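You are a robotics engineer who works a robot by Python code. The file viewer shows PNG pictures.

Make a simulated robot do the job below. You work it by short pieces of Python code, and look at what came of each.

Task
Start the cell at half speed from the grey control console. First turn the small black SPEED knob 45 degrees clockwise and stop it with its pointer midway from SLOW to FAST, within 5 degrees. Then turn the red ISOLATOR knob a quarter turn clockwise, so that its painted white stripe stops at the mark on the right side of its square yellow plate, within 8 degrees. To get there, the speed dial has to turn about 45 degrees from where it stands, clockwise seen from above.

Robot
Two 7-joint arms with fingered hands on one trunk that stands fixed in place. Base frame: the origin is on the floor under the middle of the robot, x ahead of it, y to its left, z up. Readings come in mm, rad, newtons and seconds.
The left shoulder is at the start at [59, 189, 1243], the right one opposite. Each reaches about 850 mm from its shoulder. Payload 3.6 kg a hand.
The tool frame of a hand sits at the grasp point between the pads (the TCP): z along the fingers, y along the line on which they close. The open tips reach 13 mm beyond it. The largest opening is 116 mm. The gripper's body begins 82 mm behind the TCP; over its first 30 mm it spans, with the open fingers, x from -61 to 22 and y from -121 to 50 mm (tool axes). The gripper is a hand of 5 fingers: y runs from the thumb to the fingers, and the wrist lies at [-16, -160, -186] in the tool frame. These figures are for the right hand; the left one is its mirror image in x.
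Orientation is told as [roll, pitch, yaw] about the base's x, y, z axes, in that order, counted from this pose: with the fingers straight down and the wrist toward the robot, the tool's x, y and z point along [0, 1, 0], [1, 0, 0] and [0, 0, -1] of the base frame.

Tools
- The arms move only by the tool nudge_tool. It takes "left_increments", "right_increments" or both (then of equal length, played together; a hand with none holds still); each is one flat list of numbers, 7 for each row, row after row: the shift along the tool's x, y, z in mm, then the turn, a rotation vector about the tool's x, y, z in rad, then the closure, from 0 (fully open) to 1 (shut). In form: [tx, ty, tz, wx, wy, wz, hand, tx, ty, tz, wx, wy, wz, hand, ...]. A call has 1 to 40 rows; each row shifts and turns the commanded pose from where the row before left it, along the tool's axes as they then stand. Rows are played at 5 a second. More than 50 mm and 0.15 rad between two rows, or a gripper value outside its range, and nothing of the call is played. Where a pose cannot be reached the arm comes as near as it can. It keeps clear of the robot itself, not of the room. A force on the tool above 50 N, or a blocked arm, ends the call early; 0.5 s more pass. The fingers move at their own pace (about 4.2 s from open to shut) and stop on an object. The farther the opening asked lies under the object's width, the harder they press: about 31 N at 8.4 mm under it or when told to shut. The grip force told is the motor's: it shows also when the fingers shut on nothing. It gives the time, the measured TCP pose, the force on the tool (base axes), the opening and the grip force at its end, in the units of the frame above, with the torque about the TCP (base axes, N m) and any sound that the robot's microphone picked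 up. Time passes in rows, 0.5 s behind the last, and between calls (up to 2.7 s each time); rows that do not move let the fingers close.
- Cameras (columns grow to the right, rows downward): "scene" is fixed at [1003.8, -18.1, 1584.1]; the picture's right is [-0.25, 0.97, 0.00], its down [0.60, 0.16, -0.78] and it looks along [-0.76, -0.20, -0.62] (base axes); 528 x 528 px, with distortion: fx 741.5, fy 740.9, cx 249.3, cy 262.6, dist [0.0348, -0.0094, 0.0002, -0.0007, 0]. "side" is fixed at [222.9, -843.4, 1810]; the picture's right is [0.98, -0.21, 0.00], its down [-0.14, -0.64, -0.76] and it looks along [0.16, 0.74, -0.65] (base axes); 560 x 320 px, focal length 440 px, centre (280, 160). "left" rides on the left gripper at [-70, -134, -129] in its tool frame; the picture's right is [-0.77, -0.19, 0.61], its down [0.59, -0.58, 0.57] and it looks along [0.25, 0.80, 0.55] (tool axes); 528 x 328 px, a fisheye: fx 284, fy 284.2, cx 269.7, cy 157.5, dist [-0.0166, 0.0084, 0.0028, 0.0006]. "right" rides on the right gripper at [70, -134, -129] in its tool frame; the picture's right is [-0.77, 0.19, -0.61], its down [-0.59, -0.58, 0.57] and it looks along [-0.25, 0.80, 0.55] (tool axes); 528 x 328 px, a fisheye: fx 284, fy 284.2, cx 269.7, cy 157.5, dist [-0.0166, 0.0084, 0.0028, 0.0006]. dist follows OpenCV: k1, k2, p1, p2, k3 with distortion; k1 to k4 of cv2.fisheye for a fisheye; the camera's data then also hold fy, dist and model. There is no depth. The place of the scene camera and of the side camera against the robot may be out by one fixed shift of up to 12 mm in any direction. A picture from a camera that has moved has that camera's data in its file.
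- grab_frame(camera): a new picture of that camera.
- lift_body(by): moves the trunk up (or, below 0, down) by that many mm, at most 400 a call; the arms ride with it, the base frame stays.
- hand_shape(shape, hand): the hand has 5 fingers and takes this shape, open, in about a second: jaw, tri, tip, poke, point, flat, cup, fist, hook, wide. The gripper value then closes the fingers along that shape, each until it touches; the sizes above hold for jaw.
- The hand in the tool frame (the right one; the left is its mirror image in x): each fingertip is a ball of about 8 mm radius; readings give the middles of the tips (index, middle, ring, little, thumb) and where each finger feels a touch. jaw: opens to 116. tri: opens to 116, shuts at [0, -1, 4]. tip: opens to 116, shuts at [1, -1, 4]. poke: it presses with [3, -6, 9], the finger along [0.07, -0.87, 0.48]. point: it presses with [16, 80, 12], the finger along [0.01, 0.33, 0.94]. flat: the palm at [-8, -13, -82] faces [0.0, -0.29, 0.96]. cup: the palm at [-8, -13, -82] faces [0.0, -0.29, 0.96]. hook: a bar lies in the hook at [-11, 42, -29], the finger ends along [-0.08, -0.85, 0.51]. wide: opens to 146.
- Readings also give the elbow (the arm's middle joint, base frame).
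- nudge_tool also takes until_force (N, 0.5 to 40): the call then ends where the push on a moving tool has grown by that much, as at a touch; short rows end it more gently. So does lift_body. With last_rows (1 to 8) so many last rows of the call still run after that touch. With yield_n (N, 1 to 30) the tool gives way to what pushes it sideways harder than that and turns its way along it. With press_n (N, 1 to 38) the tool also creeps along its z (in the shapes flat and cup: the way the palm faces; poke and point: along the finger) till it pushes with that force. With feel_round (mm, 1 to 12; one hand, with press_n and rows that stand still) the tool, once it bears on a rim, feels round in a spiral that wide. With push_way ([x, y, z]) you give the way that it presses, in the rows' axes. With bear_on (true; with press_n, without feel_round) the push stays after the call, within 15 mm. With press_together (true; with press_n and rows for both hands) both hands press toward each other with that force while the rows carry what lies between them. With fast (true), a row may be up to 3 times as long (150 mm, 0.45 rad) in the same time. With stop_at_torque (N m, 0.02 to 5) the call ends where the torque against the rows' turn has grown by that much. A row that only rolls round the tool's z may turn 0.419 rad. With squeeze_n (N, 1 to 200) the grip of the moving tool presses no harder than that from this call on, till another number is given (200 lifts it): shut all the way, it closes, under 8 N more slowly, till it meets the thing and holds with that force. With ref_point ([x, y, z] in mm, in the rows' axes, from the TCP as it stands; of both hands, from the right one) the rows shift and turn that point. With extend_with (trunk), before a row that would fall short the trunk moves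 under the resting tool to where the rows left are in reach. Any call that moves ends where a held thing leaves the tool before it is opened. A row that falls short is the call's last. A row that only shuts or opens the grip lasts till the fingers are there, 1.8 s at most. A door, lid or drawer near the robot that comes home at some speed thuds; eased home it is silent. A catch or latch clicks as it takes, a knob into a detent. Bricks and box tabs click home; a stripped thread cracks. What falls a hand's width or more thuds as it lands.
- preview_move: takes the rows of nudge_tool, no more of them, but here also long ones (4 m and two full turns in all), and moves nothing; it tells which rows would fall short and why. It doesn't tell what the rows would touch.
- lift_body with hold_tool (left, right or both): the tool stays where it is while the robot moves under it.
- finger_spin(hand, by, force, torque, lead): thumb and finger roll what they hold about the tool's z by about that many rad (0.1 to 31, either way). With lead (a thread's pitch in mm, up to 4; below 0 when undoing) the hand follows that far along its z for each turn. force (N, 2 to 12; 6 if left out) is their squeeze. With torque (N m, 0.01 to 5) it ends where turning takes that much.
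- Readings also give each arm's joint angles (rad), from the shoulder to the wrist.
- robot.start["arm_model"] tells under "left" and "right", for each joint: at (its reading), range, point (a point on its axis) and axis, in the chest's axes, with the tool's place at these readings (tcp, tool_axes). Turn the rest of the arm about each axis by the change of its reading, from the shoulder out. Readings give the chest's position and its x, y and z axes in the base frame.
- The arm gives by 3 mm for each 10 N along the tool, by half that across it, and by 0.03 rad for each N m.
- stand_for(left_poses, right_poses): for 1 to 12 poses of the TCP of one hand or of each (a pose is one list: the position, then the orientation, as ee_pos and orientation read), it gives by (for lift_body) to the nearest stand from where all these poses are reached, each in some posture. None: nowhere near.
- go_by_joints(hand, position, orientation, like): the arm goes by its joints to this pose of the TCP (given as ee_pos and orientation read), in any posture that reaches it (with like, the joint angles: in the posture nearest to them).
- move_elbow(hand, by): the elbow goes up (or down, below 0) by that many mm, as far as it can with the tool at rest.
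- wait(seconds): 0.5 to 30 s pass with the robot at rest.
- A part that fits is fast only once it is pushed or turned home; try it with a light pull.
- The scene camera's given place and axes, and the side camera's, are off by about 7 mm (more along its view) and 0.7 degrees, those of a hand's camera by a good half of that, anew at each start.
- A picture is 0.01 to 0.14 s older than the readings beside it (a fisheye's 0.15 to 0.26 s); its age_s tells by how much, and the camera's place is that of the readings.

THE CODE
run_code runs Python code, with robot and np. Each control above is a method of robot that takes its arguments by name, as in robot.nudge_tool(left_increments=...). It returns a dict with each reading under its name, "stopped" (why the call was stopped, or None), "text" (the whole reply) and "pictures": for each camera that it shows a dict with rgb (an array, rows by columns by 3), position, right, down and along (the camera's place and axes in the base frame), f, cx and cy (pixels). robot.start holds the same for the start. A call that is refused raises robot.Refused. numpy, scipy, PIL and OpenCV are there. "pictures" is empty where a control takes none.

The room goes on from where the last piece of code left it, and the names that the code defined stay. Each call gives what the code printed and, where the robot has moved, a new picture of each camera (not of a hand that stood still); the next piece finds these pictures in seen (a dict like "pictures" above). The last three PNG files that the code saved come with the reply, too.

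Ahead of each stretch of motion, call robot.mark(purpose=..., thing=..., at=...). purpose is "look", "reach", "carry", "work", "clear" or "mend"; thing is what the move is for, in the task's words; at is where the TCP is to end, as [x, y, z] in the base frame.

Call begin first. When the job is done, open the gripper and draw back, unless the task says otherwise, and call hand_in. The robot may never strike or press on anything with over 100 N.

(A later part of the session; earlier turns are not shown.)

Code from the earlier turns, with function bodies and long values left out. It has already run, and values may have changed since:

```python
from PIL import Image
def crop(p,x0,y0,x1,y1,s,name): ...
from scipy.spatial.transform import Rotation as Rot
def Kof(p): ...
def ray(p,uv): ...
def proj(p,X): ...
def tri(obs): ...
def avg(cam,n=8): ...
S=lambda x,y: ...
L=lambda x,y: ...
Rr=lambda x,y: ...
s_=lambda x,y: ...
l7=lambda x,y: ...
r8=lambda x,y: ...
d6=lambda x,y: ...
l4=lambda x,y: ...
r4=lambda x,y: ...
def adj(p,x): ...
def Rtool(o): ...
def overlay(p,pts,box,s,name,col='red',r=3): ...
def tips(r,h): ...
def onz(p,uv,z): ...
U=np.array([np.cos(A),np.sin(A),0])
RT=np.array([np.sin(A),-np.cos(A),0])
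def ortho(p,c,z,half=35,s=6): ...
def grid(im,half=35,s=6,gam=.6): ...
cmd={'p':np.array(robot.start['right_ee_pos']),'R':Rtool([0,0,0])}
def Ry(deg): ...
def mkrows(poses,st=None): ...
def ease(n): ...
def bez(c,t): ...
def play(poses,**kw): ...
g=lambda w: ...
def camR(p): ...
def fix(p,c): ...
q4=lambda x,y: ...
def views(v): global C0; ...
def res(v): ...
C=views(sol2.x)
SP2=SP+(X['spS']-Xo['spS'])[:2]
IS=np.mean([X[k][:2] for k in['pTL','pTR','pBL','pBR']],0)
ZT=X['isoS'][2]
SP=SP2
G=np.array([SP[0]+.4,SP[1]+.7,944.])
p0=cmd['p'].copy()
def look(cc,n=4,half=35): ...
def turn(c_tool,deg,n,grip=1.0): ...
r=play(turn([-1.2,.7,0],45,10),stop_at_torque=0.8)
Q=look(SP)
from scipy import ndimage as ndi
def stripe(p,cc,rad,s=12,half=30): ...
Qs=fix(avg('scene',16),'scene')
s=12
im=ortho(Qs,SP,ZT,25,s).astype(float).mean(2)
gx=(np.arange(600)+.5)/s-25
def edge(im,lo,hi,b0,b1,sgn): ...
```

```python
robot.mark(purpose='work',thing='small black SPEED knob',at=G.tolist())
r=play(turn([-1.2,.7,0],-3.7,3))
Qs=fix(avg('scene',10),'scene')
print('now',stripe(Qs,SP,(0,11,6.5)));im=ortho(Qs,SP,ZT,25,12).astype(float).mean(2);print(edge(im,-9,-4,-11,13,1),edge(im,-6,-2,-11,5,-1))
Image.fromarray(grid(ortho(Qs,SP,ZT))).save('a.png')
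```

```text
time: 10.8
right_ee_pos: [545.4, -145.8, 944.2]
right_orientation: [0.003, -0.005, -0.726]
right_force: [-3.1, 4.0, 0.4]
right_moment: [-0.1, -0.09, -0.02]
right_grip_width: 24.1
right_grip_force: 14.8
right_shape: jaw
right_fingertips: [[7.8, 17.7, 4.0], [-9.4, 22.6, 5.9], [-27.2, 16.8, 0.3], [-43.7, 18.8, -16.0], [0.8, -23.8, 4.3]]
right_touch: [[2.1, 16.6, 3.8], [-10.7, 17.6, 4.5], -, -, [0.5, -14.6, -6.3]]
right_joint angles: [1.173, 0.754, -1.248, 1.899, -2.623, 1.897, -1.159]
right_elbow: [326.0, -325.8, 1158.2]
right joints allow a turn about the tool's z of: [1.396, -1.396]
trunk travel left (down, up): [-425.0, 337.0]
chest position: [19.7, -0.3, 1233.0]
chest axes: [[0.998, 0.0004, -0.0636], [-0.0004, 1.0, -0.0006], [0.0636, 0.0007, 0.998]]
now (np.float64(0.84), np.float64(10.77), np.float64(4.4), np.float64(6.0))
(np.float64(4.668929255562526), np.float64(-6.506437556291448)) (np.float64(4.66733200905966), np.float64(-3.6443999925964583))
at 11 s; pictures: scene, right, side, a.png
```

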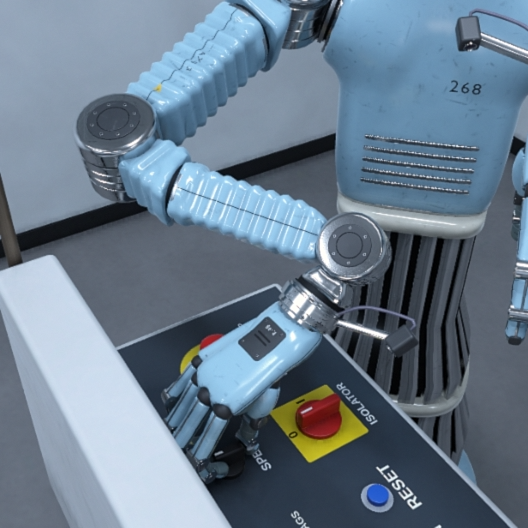

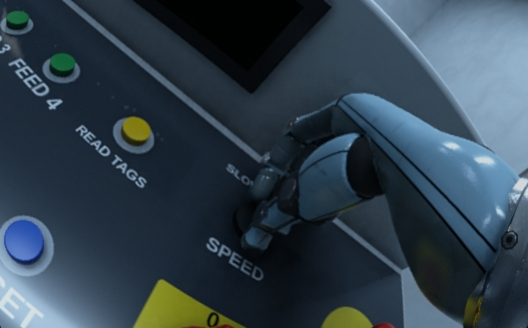

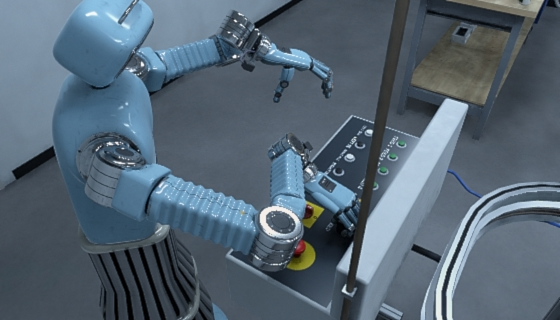

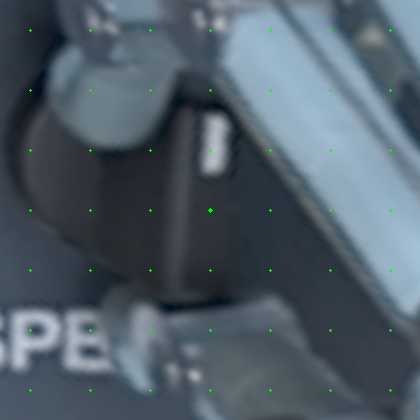

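```python
def meas():
    Qs=fix(avg('scene',10),'scene')
    print('now',np.array(stripe(Qs,SP,(0,11,6.5))));im=ortho(Qs,SP,ZT,25,12).astype(float).mean(2);print(np.array([edge(im,-9,-4,-11,11,1),edge(im,-6,-2,-11,5,-1)]))
    Image.fromarray(grid(ortho(Qs,SP,ZT))).save('a.png')
robot.mark(purpose='work',thing='small black SPEED knob',at=G.tolist())
r=play(turn([-3,5,0],-5,4))
meas()
```

```text
time: 11.8
right_ee_pos: [545.2, -145.6, 944.2]
right_orientation: [-0.001, -0.006, -0.635]
right_force: [-3.2, 4.1, -1.0]
right_moment: [-0.1, -0.07, -0.04]
right_grip_width: 24.1
right_grip_force: 15.0
right_shape: jaw
right_fingertips: [[7.3, 16.3, 3.4], [-9.4, 22.6, 5.9], [-27.2, 16.8, 0.3], [-43.7, 18.8, -16.0], [0.8, -23.8, 4.3]]
right_touch: [[2.0, 14.7, 3.9], [-10.0, 16.9, 4.6], -, -, [1.0, -14.8, -6.2]]
right_joint angles: [1.276, 0.824, -1.393, 1.951, -2.557, 1.778, -1.112]
right_elbow: [325.7, -335.3, 1188.7]
right joints allow a turn about the tool's z of: [1.396, -1.396]
trunk travel left (down, up): [-425.0, 337.0]
chest position: [19.3, -0.0, 1231.4]
chest axes: [[0.9979, -0.0001, -0.0642], [0.0001, 1.0, -0.0006], [0.0642, 0.0006, 0.9979]]
now [ 0.58 10.94  3.   26.4 ]
[[-0.141 -6.329]
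 [-0.063 -3.62 ]]
at 12 s; pictures: scene, right, side, a.png
```

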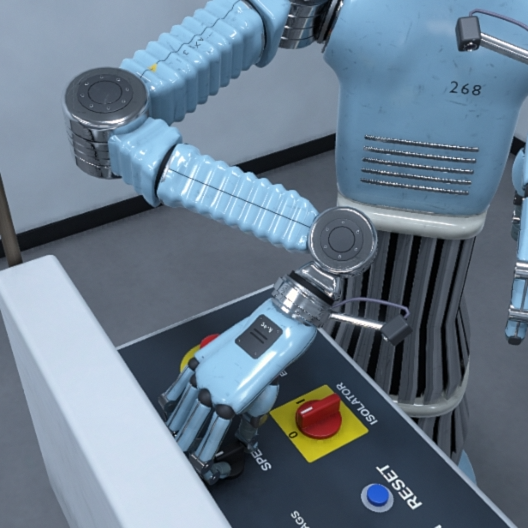

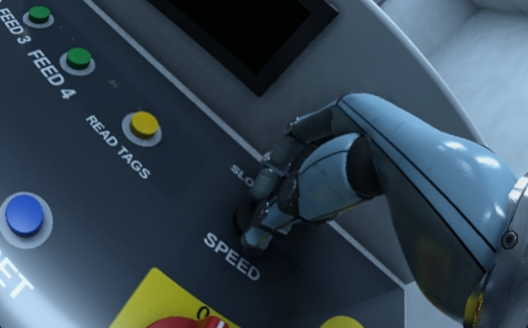

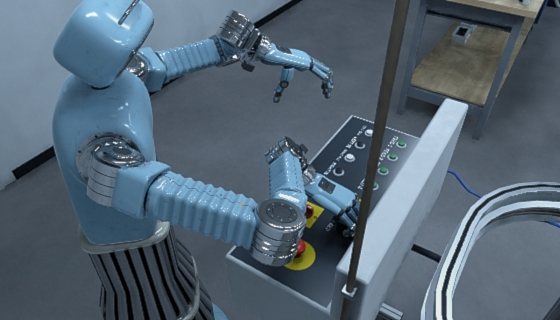

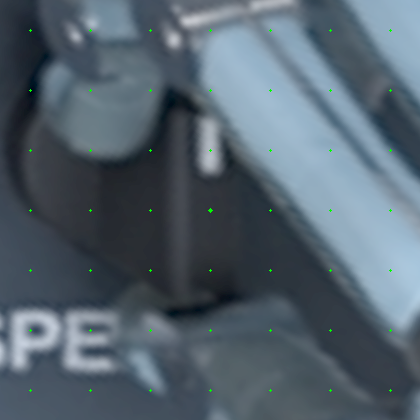

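```python
robot.mark(purpose='clear',thing='small black SPEED knob',at=G.tolist())
r=play([(cmd['p'],cmd['R'],g(48))])
meas()
```

```text
time: 13.8
right_ee_pos: [545.4, -145.6, 943.8]
right_orientation: [-0.002, -0.009, -0.64]
right_force: [-0.1, 0.4, 0.5]
right_mean force: [-0.46, 0.75, 0.04]
right_moment: [0.01, 0.01, 0.05]
right_grip_width: 49.6
right_grip_force: 0.0
right_shape: jaw
right_fingertips: [[8.1, 31.9, 3.9], [-10.3, 33.1, 4.7], [-26.7, 32.0, -0.8], [-44.5, 35.1, -17.7], [0.5, -32.8, 5.2]]
right_joint angles: [1.278, 0.819, -1.395, 1.95, -2.56, 1.785, -1.11]
right_elbow: [329.9, -333.8, 1189.6]
right joints allow a turn about the tool's z of: [1.396, -1.396]
trunk travel left (down, up): [-424.0, 338.0]
chest position: [20.2, -0.2, 1231.5]
chest axes: [[0.9979, -0.0002, -0.0646], [0.0002, 1.0, 0.0], [0.0646, 0.0, 0.9979]]
now [-0.3  10.49 -1.6  -2.2 ]
[[-1.845 -6.352]
 [-1.611 -3.578]]
at 14 s; pictures: scene, right, side, a.png
```

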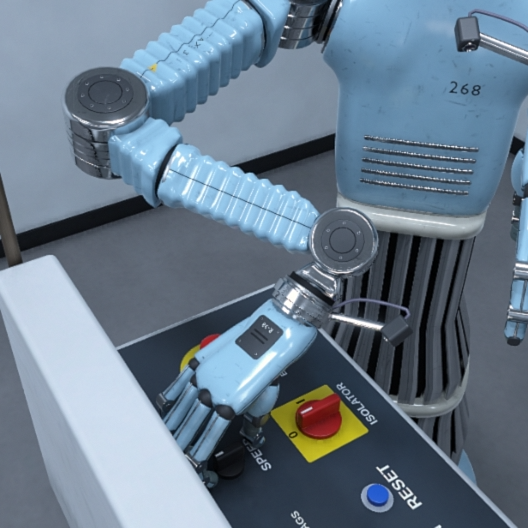

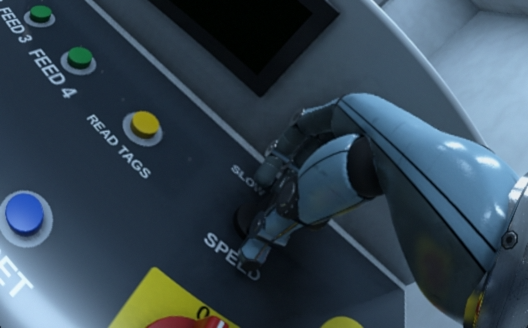

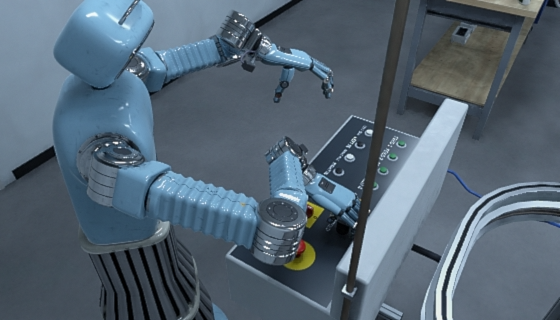

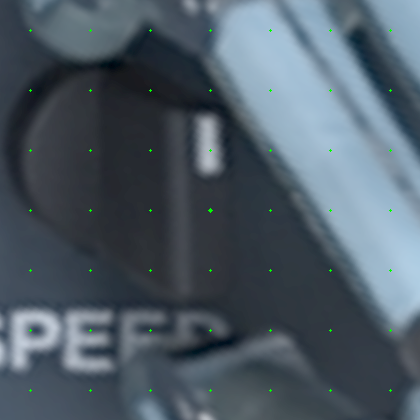

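```python
print(cmd['p'],r['right_ee_pos'])
cmd['p']=np.array(r['right_ee_pos'])+[0,-.7,0]
y0=np.degrees(np.arctan2(cmd['R'][1,1],cmd['R'][0,1]));print(y0)
RI_=Ry(45.1);GI=np.array([*IS,943.])+[0,.5,0]+RI_@[6,0,0];p0=cmd['p'].copy()
H=GI+[0,0,28]
sm=lambda t,a,b:(lambda s:s*s*(3-2*s))(np.clip((t-a)/(b-a),0,1))
path=[]
for t in np.arange(1,23)/22:
    s_xy=sm(t,.17,.95);z=p0[2]+44*sm(t,0,.36)+(H[2]-p0[2]-44)*sm(t,.65,1)
    q=p0+(H-p0)*s_xy;q[2]=z
    path.append((q,Ry(y0+(45.1-y0)*sm(t,.18,.97)),g(48) if t<.3 else g(34)))
rows=np.array(mkrows(path)).reshape(-1,7);print(rows)
print(robot.preview_move(right_increments=mkrows(path+[(GI,RI_,.7),(GI,Ry(0),.7),(GI,Ry(-52),.7)]))['text'])
Image.fromarray(np.hstack([grid(ortho(C[c],IS,ZT-25)) for c in['scene','left','right1']])).save('a.png')
```

```text
[ 545.926 -148.376  944.   ] [545.4, -145.6, 943.8]
-36.3
[[ 0.     0.    -1.927  0.     0.    -0.     0.586]
 [ 0.     0.    -5.073  0.     0.     0.     0.586]
 [ 0.     0.    -7.156  0.     0.     0.     0.586]
 [ 0.011 -0.081 -8.177  0.     0.    -0.     0.586]
 [ 0.239 -1.752 -8.134  0.     0.    -0.015  0.586]
 [ 0.577 -3.815 -7.029  0.     0.    -0.039  0.586]
 [ 1.067 -5.561 -4.861  0.     0.    -0.061  0.707]
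 [ 1.782 -6.958 -1.643  0.     0.    -0.079  0.707]
 [ 2.728 -7.961  0.     0.     0.    -0.095  0.707]
 [ 3.858 -8.532  0.     0.     0.    -0.106  0.707]
 [ 5.077 -8.646  0.     0.     0.    -0.115  0.707]
 [ 6.263 -8.307  0.     0.     0.    -0.12   0.707]
 [ 7.278 -7.561  0.     0.     0.    -0.122  0.707]
 [ 7.996 -6.493  0.     0.     0.    -0.121  0.707]
 [ 8.317 -5.223  0.391  0.     0.    -0.117  0.707]
 [ 8.178 -3.888  1.704  0.     0.    -0.109  0.707]
 [ 7.561 -2.628  2.653  0.     0.    -0.098  0.707]
 [ 6.483 -1.56   3.161  0.     0.    -0.084  0.707]
 [ 4.988 -0.763  3.227  0.     0.    -0.067  0.707]
 [ 3.127 -0.266  2.852  0.     0.    -0.046  0.707]
 [ 0.957 -0.037  2.035  0.     0.    -0.022  0.707]
 [ 0.     0.     0.776  0.     0.    -0.002  0.707]]
every row is in reach
right fingertips at the last pose, as now bent (base frame): [[484.0, -84.0, 939.0], [471.0, -96.0, 938.0], [457.0, -106.0, 943.0], [445.0, -118.0, 960.0], [438.0, -38.0, 938.0]]
at 14 s; pictures: scene, side, a.png
```

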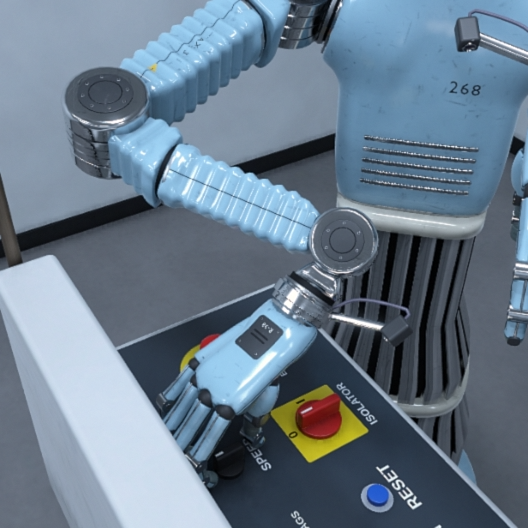

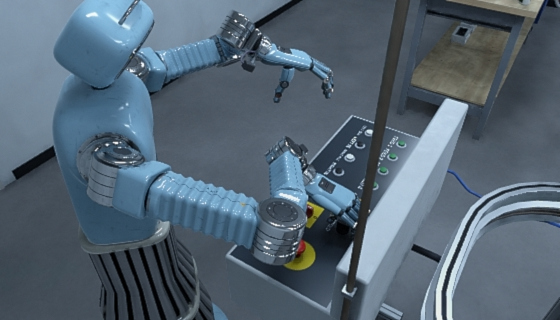

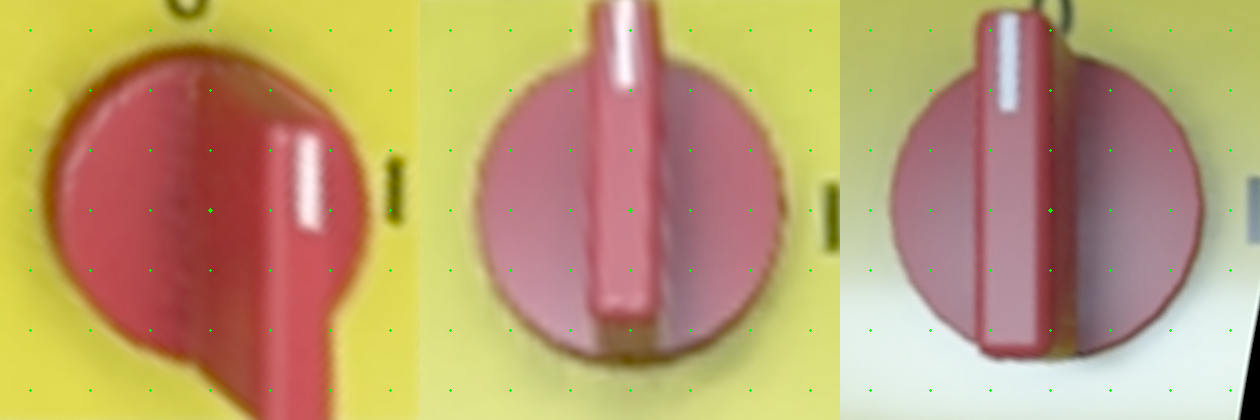

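```python
robot.mark(purpose='reach',thing='red ISOLATOR knob',at=H.tolist())
r=play(path);print(H)
Q=look(IS)
T=tips(r,'right');print((T[:,:2]-IS)@np.c_[RT[:2],U[:2]])
overlay(Q['scene'],T,(170,300,400,510),4,'b.png',col='lime',r=2)
```

```text
time: 18.5
right_ee_pos: [458.6, -64.1, 971.0]
right_orientation: [-0.004, 0.0, 0.783]
right_force: [0.0, 0.7, 0.1]
right_moment: [0.01, -0.02, 0.01]
right_grip_width: 34.7
right_grip_force: 0.1
right_shape: jaw
right_fingertips: [[9.6, 24.8, 4.9], [-9.6, 25.0, 3.0], [-27.9, 25.2, 0.5], [-44.0, 28.8, -16.7], [0.6, -25.9, 3.7]]
right_joint angles: [1.44, 1.295, -1.672, 2.264, -2.546, 0.522, -2.054]
right_elbow: [256.2, -430.0, 1278.5]
right joints allow a turn about the tool's z of: [1.92, -1.571]
trunk travel left (down, up): [-424.0, 338.0]
chest position: [17.8, 0.2, 1232.9]
chest axes: [[0.9979, 0.0, -0.0642], [0.0, 1.0, 0.0001], [0.0642, -0.0001, 0.9979]]
[458.993 -62.67  971.   ]
[[-23.904 -15.099]
 [-24.024   4.094]
 [-24.148  22.384]
 [-27.682  38.43 ]
 [ 26.833  -6.314]]
at 19 s; pictures: scene, right, side, a.png, b.png
```

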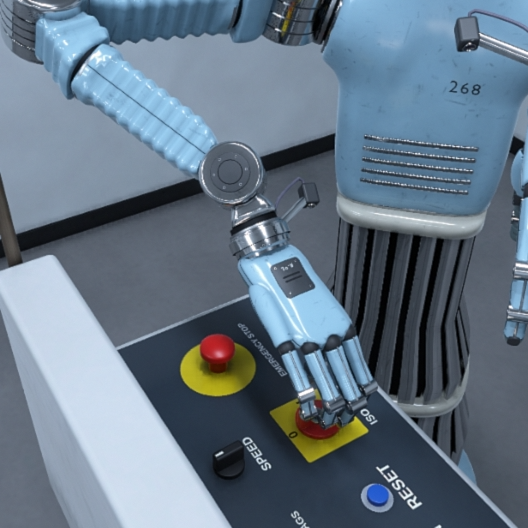

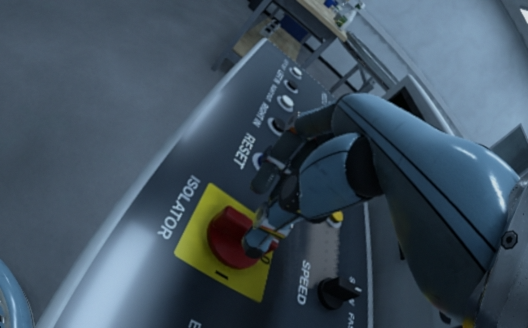

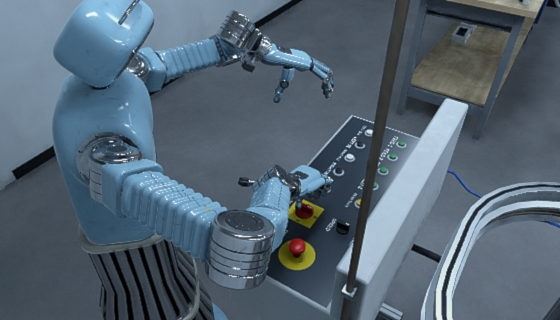

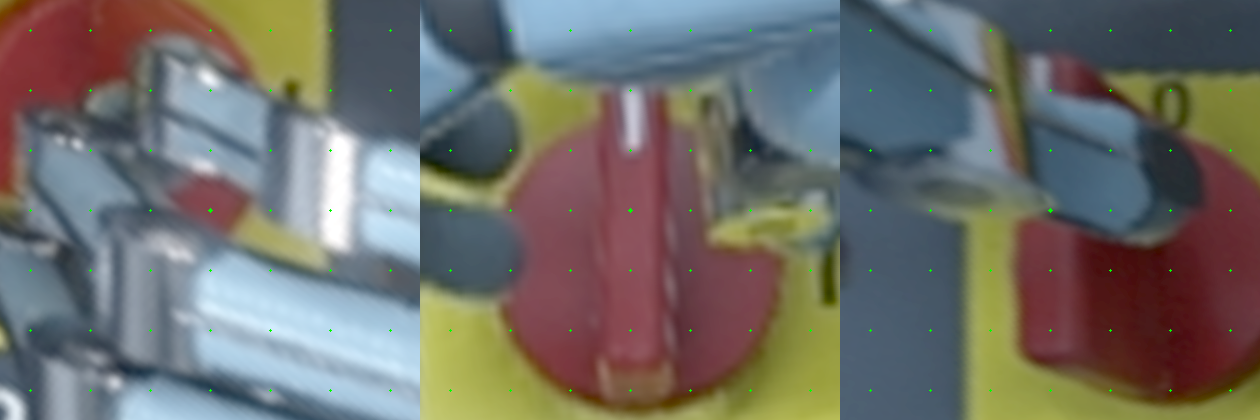

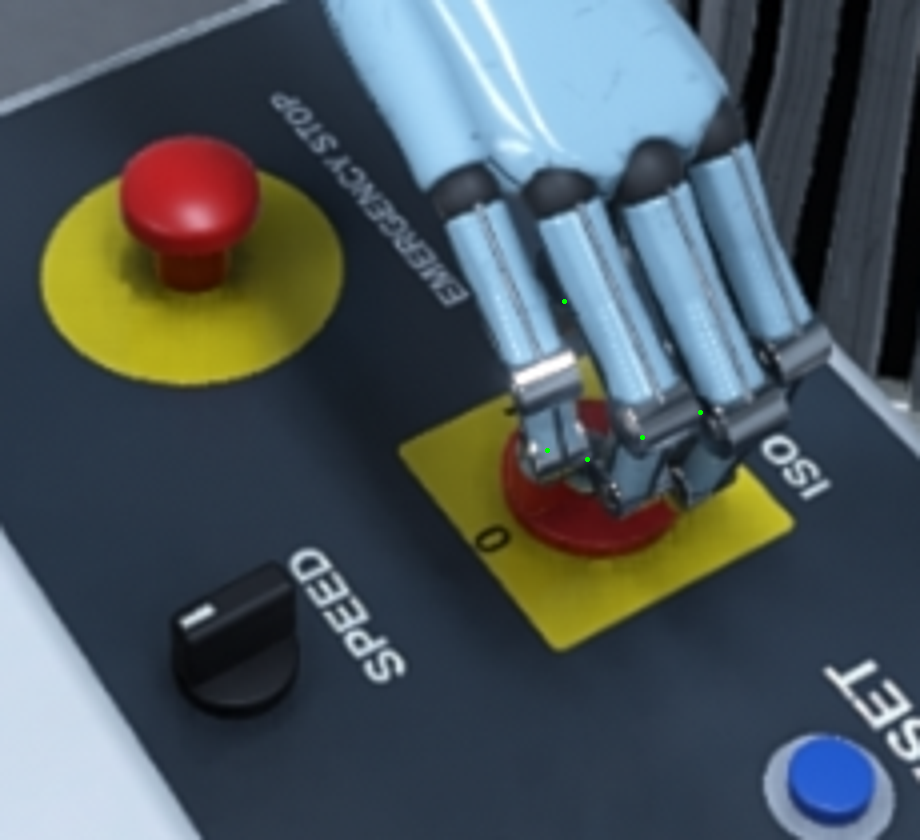

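```python
GI2=GI-RT*.6;p0=cmd['p'].copy()
robot.mark(purpose='reach',thing='red ISOLATOR knob',at=GI2.tolist())
r=play([(p0+(GI2-p0)*t,RI_,g(34)) for t in ease(5)]+[(GI2,RI_,1.0)],squeeze_n=28)
Q=look(IS)
print((np.array([*IS,943])-r['right_ee_pos'])@Rtool(r['right_orientation']))
```

```text
time: 21.6
right_ee_pos: [459.4, -63.4, 942.4]
right_orientation: [-0.004, 0.0, 0.783]
right_force: [-0.8, -1.1, 0.5]
right_moment: [-0.02, -0.03, 0.02]
right_grip_width: 10.3
right_grip_force: 27.5
right_shape: jaw
right_fingertips: [[9.1, 12.1, 3.5], [-9.5, 12.8, 3.9], [-26.8, 13.4, 0.5], [-44.0, 12.2, -16.8], [-0.1, -11.3, 1.4]]
right_touch: [[8.6, 6.9, 3.9], [-8.6, 7.1, 3.7], [-27.2, 7.1, -0.3], -, [0.1, -5.0, 2.1]]
right_joint angles: [1.325, 1.255, -1.625, 2.229, -2.63, 0.532, -2.047]
right_elbow: [256.5, -430.9, 1253.0]
right joints allow a turn about the tool's z of: [6.283, -1.571]
trunk travel left (down, up): [-424.0, 338.0]
chest position: [19.9, 0.1, 1231.5]
chest axes: [[0.9979, -0.0005, -0.0648], [0.0005, 1.0, 0.0002], [0.0648, -0.0002, 0.9979]]
[-5.552 -0.102 -0.578]
at 22 s; pictures: scene, right, side, a.png
```

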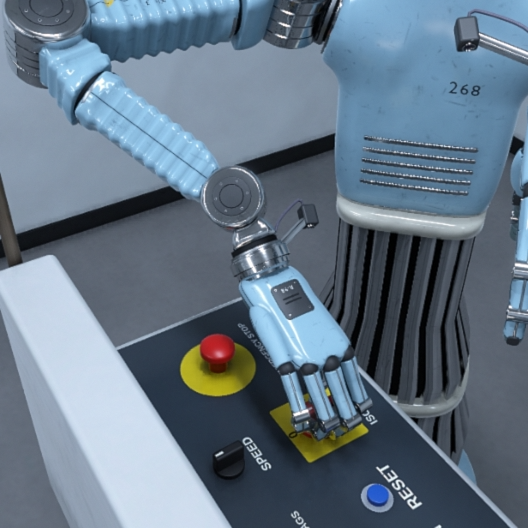

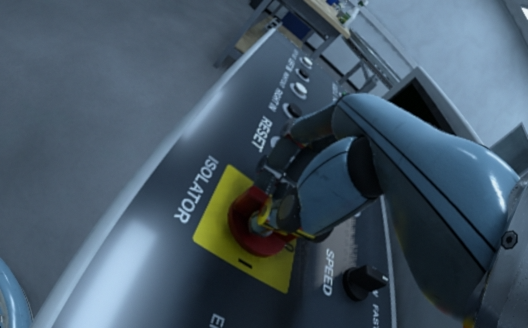

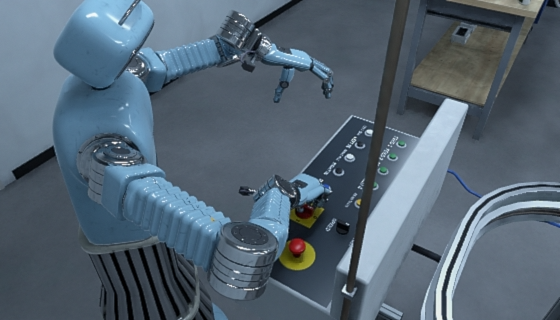

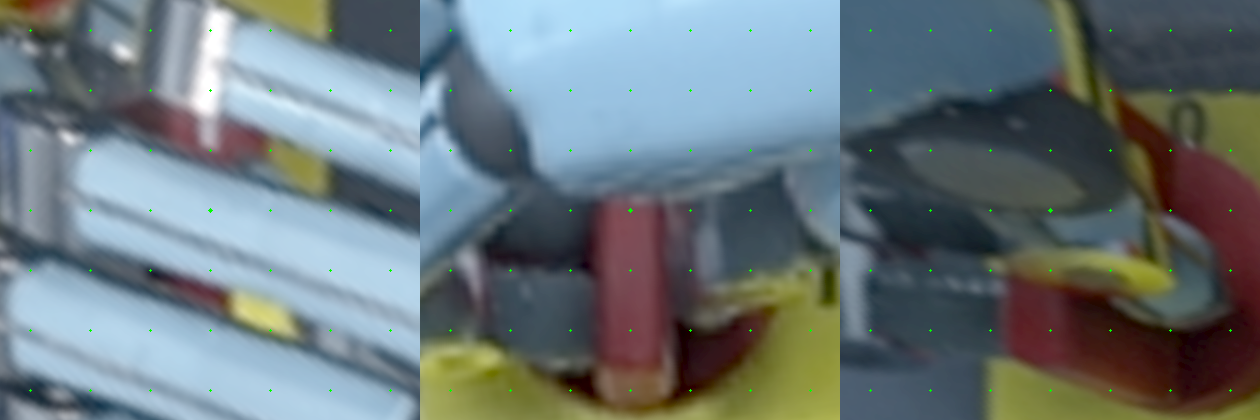

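```python
tp=turn([-5.6,.6,0],90,18)
robot.mark(purpose='work',thing='red ISOLATOR knob',at=tp[-1][0].tolist())
r=play(tp,stop_at_torque=1.5)
Q=look(IS)
crop(Q['scene'],250,360,390,480,7,'b.png')
```

```text
time: 25.5
right_ee_pos: [466.0, -62.6, 942.3]
right_orientation: [0.004, -0.001, -0.781]
right_force: [-1.8, 0.1, 1.3]
right_moment: [0.05, 0.04, 0.13]
right_grip_width: 9.6
right_grip_force: 28.0
right_shape: jaw
right_fingertips: [[9.1, 12.1, 3.5], [-10.4, 13.2, 3.9], [-27.2, 11.8, -0.8], [-44.0, 12.2, -16.8], [0.5, -9.7, 3.0]]
right_touch: [[9.4, 7.3, 4.1], [-10.0, 7.2, 3.9], [-27.3, 6.6, -0.6], -, [-0.4, -4.6, 2.8]]
right_joint angles: [1.499, 0.532, -1.597, 1.979, -2.239, 1.981, -0.611]
right_elbow: [365.8, -233.7, 1218.8]
right joints allow a turn about the tool's z of: [6.283, -3.142]
trunk travel left (down, up): [-424.0, 338.0]
chest position: [19.5, 0.4, 1231.9]
chest axes: [[0.9979, 0.0, -0.0642], [0.0, 1.0, -0.0001], [0.0642, 0.0001, 0.9979]]
heard: click
at 26 s; pictures: scene, right, side, a.png, b.png
```

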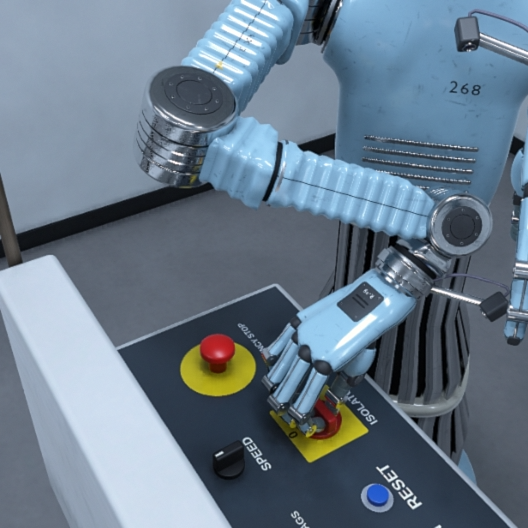

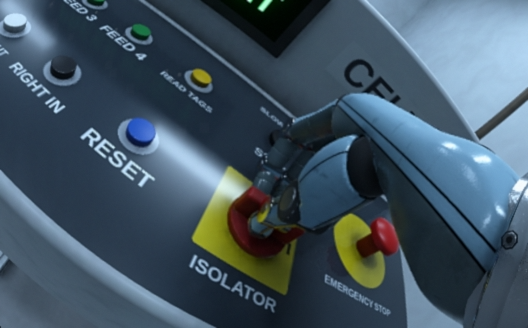

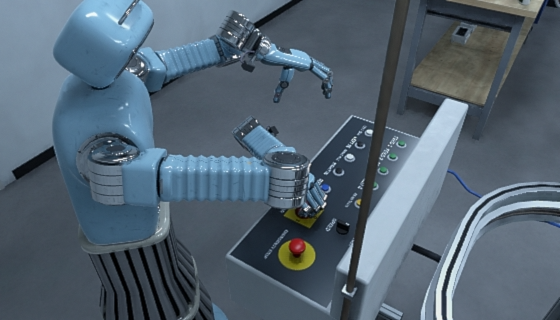

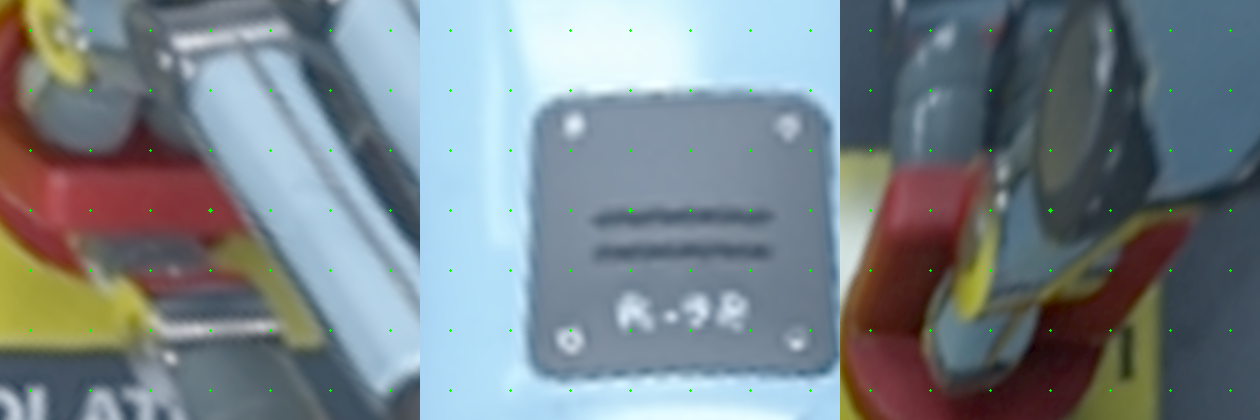

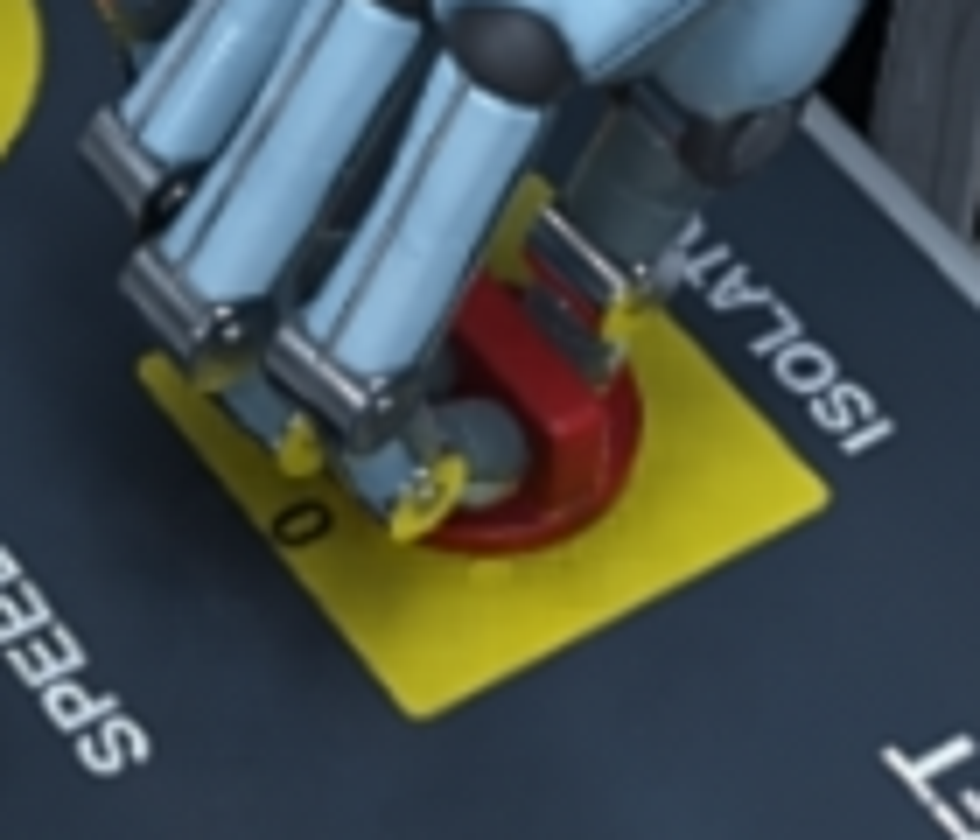

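```python
robot.mark(purpose='clear',thing='red ISOLATOR knob',at=cmd['p'].tolist())
r=play([(cmd['p'],cmd['R'],g(40))])
Q=look(IS)
p0=cmd['p'].copy();E=np.array([440,-185,1160.])
out=[(bez([p0,p0+[0,0,85],p0+[0,-30,110],E],t),Ry(-44.9+44.9*sm(t,.12,1)),g(40) if t<.1 else 0.) for t in ease(19)]
for q,Qr,gg in out:print(q.round(),(q+Qr@[-16,-160,-186]).round(),(q+Qr@[70,-134,-129]).round(),round((q[:2]-SP)@U[:2]),gg)
print(robot.preview_move(right_increments=mkrows(out))['text'])
```

```text
time: 27.1
right_ee_pos: [467.0, -62.0, 940.7]
right_orientation: [0.004, -0.001, -0.781]
right_force: [-0.5, 0.0, 0.1]
right_mean force: [-0.59, -0.11, 0.52]
right_moment: [-0.02, -0.02, 0.04]
right_grip_width: 39.8
right_grip_force: 0.1
right_shape: jaw
right_fingertips: [[7.9, 27.2, 3.7], [-9.7, 26.5, 3.8], [-27.0, 28.1, 0.5], [-44.1, 31.3, -16.1], [-0.5, -29.3, 3.3]]
right_joint angles: [1.499, 0.534, -1.597, 1.977, -2.239, 1.979, -0.613]
right_elbow: [371.6, -237.7, 1219.2]
right joints allow a turn about the tool's z of: [6.283, -3.142]
trunk travel left (down, up): [-424.0, 338.0]
chest position: [20.1, 0.4, 1231.9]
chest axes: [[0.9979, 0.0001, -0.0647], [-0.0001, 1.0, -0.0001], [0.0647, 0.0001, 0.9979]]
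[467. -61. 945.] [ 343.   40. 1131.] [ 422.   83. 1074.] -117 0.6551724137931034
[467. -61. 950.] [ 343.   40. 1136.] [ 422.   83. 1079.] -117 0.6551724137931034
[467. -62. 958.] [ 343.   40. 1144.] [ 422.   82. 1087.] -117 0.6551724137931034
[467. -62. 968.] [ 343.   39. 1154.] [ 422.   82. 1097.] -116 0.0
[467. -64. 980.] [ 342.   37. 1166.] [ 421.   80. 1109.] -115 0.0
[467. -66. 993.] [ 339.   31. 1179.] [ 417.   76. 1122.] -114 0.0
[ 467.  -70. 1007.] [ 334.   20. 1193.] [ 409.   69. 1136.] -111 0.0
[ 466.  -76. 1021.] [ 327.    4. 1207.] [ 398.   59. 1150.] -108 0.0
[ 465.  -84. 1036.] [ 318.  -17. 1222.] [ 384.   44. 1165.] -103 0.0
[ 463.  -93. 1051.] [ 310.  -43. 1237.] [ 369.   25. 1180.] -98 0.0
[ 461. -104. 1066.] [ 303.  -71. 1252.] [ 354.    3. 1195.] -91 0.0
[ 458. -117. 1082.] [ 298.  -99. 1268.] [ 341.  -21. 1211.] -84 0.0
[ 455. -131. 1098.] [ 294. -126. 1284.] [ 331.  -44. 1227.] -77 0.0
[ 451. -145. 1114.] [ 290. -149. 1300.] [ 322.  -65. 1243.] -70 0.0
[ 448. -157. 1129.] [ 287. -168. 1315.] [ 316.  -83. 1258.] -63 0.0
[ 445. -169. 1142.] [ 284. -183. 1328.] [ 311.  -97. 1271.] -57 0.0
[ 442. -178. 1151.] [ 282. -193. 1337.] [ 308. -107. 1280.] -53 0.0
[ 441. -183. 1158.] [ 281. -199. 1344.] [ 307. -113. 1287.] -50 0.0
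[ 440. -185. 1160.] [ 280. -201. 1346.] [ 306. -115. 1289.] -49 0.0
every row is in reach
right fingertips at the last pose, as now bent (base frame): [[466.0, -177.0, 1156.0], [466.0, -196.0, 1156.0], [468.0, -213.0, 1160.0], [470.0, -230.0, 1176.0], [410.0, -186.0, 1156.0]]
at 27 s; pictures: scene, right, side, a.png
```

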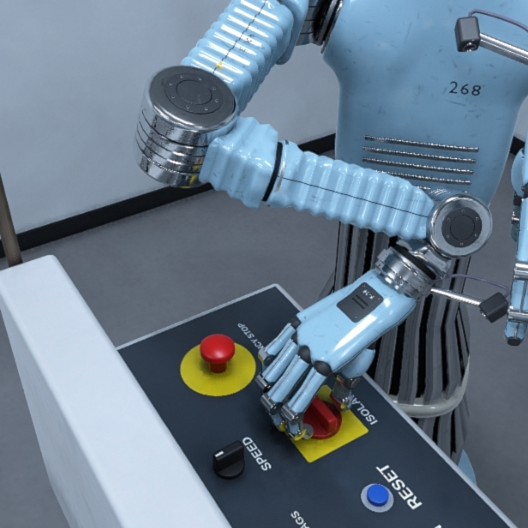

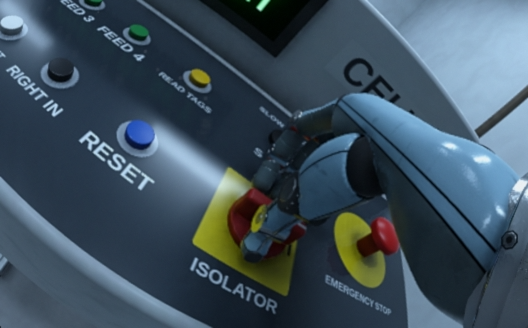

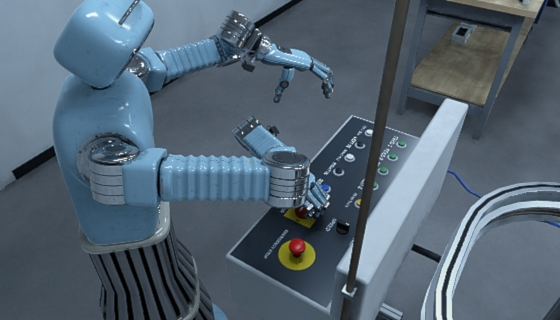

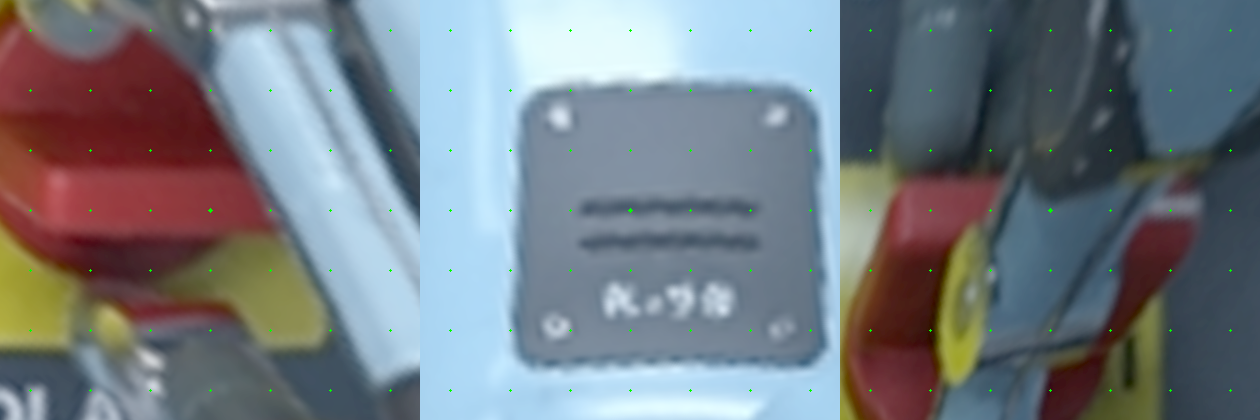

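```python
E=np.array([435,-195,1110.])
out=[(bez([p0,p0+[0,0,95],[445,-170,1010],E],t),Ry(-44.9+44.9*sm(t,.12,.9)),g(40) if t<.1 else 0.) for t in ease(19)]
LC=np.array([356,23,1315]);LT=np.array([423,93,1181])
print(min(np.linalg.norm(q+Qr@[-16,-160,-186]-LC) for q,Qr,_ in out),min(np.linalg.norm(q+Qr@[70,-134,-129]-LT) for q,Qr,_ in out))
pv=robot.preview_move(right_increments=mkrows(out))['text'];print(pv)
if pv.startswith('every'):
    robot.mark(purpose='clear',thing='red ISOLATOR knob',at=E.tolist())
    r=play(out)
    Q={c:fix(avg(c,8),c) for c in['scene','left','right']}
    for c in Q:print(c,np.array(stripe(Q[c],SP,(0,11,6.5))),np.array(stripe(Q[c],IS,(17,0,9))))
    im=ortho(Q['scene'],SP,ZT,25,12).astype(float).mean(2);print(edge(im,-9,-4,-11,11,1))
    Image.fromarray(np.vstack([np.hstack([grid(ortho(Q[c],cc,ZT)) for c in Q]) for cc in(SP,IS)])).save('a.png')
    crop(Q['left'],228,20,528,310,4,'b.png')
```

```text
131.7558697392445 66.80093896618686
right hand would fall short: row 12, 13, 14, 15, 16, 18 (row 12: joint 3, 4 at its end (1 is at the shoulder); short by 14.0 mm and 0.087 rad; another posture of the arm reaches the last pose; with extend_with the robot looks for a place from which the rows are in reach)
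right fingertips at the last pose, as now bent (base frame): [[461.0, -187.0, 1106.0], [461.0, -206.0, 1106.0], [463.0, -223.0, 1110.0], [465.0, -240.0, 1126.0], [405.0, -196.0, 1106.0]]
at 27 s; pictures: scene, side
```

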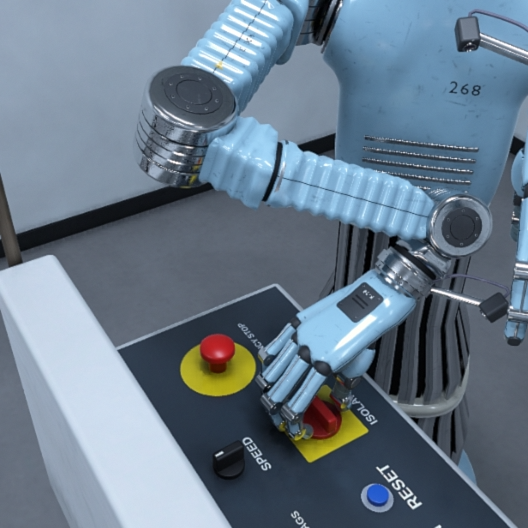

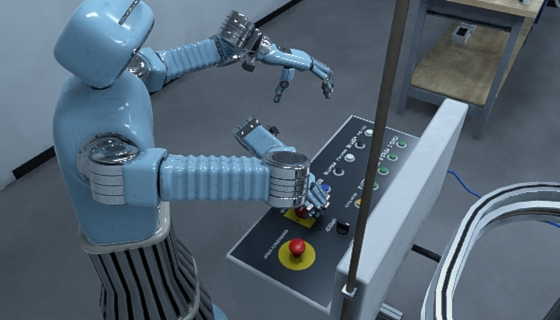

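```python
cands=[]
for E,c2,c1 in[([485,-175,1150.],[480,-160,1000],85),([490,-165,1150.],[485,-155,990],85),([475,-180,1150.],[475,-160,1000],85)]:
    E=np.array(E)
    out=[(bez([p0,p0+[0,0,c1],c2,E],t),Ry(-44.9+44.9*sm(t,.1,.8)),g(40) if t<.1 else 0.) for t in ease(20)]
    print(min(np.linalg.norm(q+Qr@[-16,-160,-186]-LC) for q,Qr,_ in out),min(np.linalg.norm(q+Qr@[70,-134,-129]-LT) for q,Qr,_ in out),max(((q+Qr@[-44,67,0])[:2]-SP)@U[:2]+9 for q,Qr,_ in out),np.abs(np.array(mkrows(out)).reshape(-1,7)[:,5]).max())
    print(robot.preview_move(right_increments=mkrows(out))['text'].split('\n')[0]);cands.append(out)
for q,Qr,gg in cands[0][:9]:print(q.round(1),round(np.degrees(np.arctan2(Qr[1,1],Qr[0,1])),1))
```

```text
135.78442758212253 70.1593729376333 63.297994868694786 0.1306729268284514
every row is in reach
137.22937517705466 70.83711354776501 59.780978350530624 0.1306729268284514
every row is in reach
136.1915641196405 70.4441207585453 59.743954344842905 0.1306729268284514
every row is in reach
[467.3 -61.4 944.6] -44.9
[467.4 -61.6 949. ] -44.9
[467.4 -62.2 955.9] -44.9
[467.7 -63.9 964.5] -44.9
[468.1 -67.2 974. ] -44.3
[468.8 -72.4 983.7] -42.1
[469.8 -79.7 993.3] -38.0
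[ 471.   -89.2 1002.6] -32.2
[ 472.6 -100.3 1012.1] -25.2
at 27 s; pictures: scene, side
```

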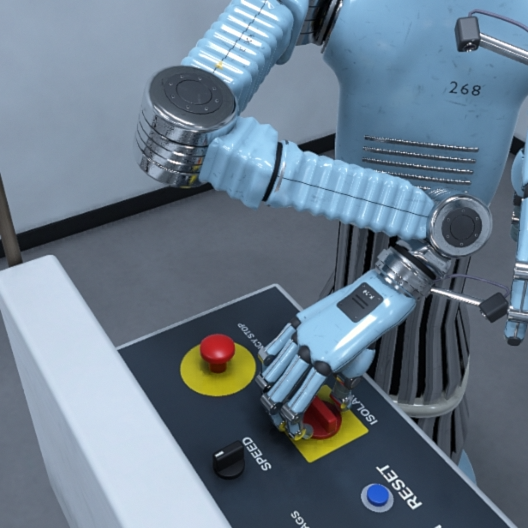

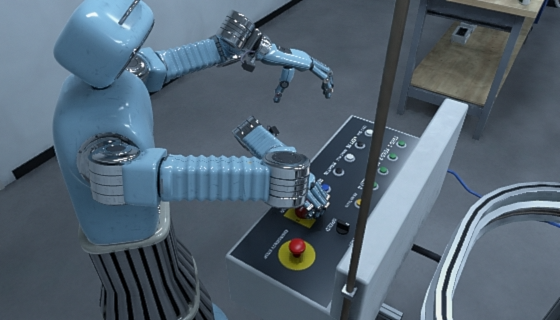

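```python
out=cands[2]
robot.mark(purpose='clear',thing='red ISOLATOR knob',at=out[-1][0].tolist())
r=play(out);print(r['left_ee_pos'],r['left_force'])
Q={c:fix(avg(c,8),c) for c in['scene','left','right']}
for c in['scene','left']:print(c,np.array(stripe(Q[c],SP,(0,11,6.5))),np.array(stripe(Q[c],IS,(17,0,9))))
im=ortho(Q['scene'],SP,ZT,25,12).astype(float).mean(2);print(edge(im,-9,-4,-11,11,1))
Image.fromarray(np.vstack([np.hstack([grid(ortho(Q[c],cc,ZT)) for c in Q]) for cc in(SP,IS)])).save('a.png')
crop(Q['left'],228,20,528,310,4,'b.png')
```

```text
time: 31.4
right_ee_pos: [473.5, -179.5, 1148.9]
right_orientation: [0.0, 0.003, -0.001]
right_force: [0.0, 0.5, -0.1]
right_moment: [0.03, 0.04, -0.01]
right_grip_width: 115.9
right_grip_force: 0.0
right_shape: jaw
right_fingertips: [[8.3, 65.8, 3.9], [-10.1, 66.5, 5.6], [-28.6, 67.4, 0.8], [-44.4, 64.9, -19.4], [-0.3, -67.8, 3.9]]
right_joint angles: [2.089, 1.574, -1.772, 2.419, -2.039, 1.115, -1.693]
right_elbow: [171.3, -445.6, 1389.1]
right joints allow a turn about the tool's z of: [2.443, -0.524]
trunk travel left (down, up): [-424.0, 338.0]
chest position: [20.1, 0.2, 1231.7]
chest axes: [[0.9979, 0.0, -0.0648], [0.0, 1.0, 0.0], [0.0648, 0.0, 0.9979]]
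[489.9, 93.9, 1186.4] [0.1, -0.4, 0.3]
scene [-0.29 10.53 -1.6  -2.7 ] [17.16  0.19 89.4  90.6 ]
left [ -2.16  10.66 -11.4   -2.6 ] [15.69 -0.59 92.1  90.5 ]
(np.float64(-1.8317278284768967), np.float64(-5.9788510101010095))
at 31 s; pictures: scene, right, side, a.png, b.png
```

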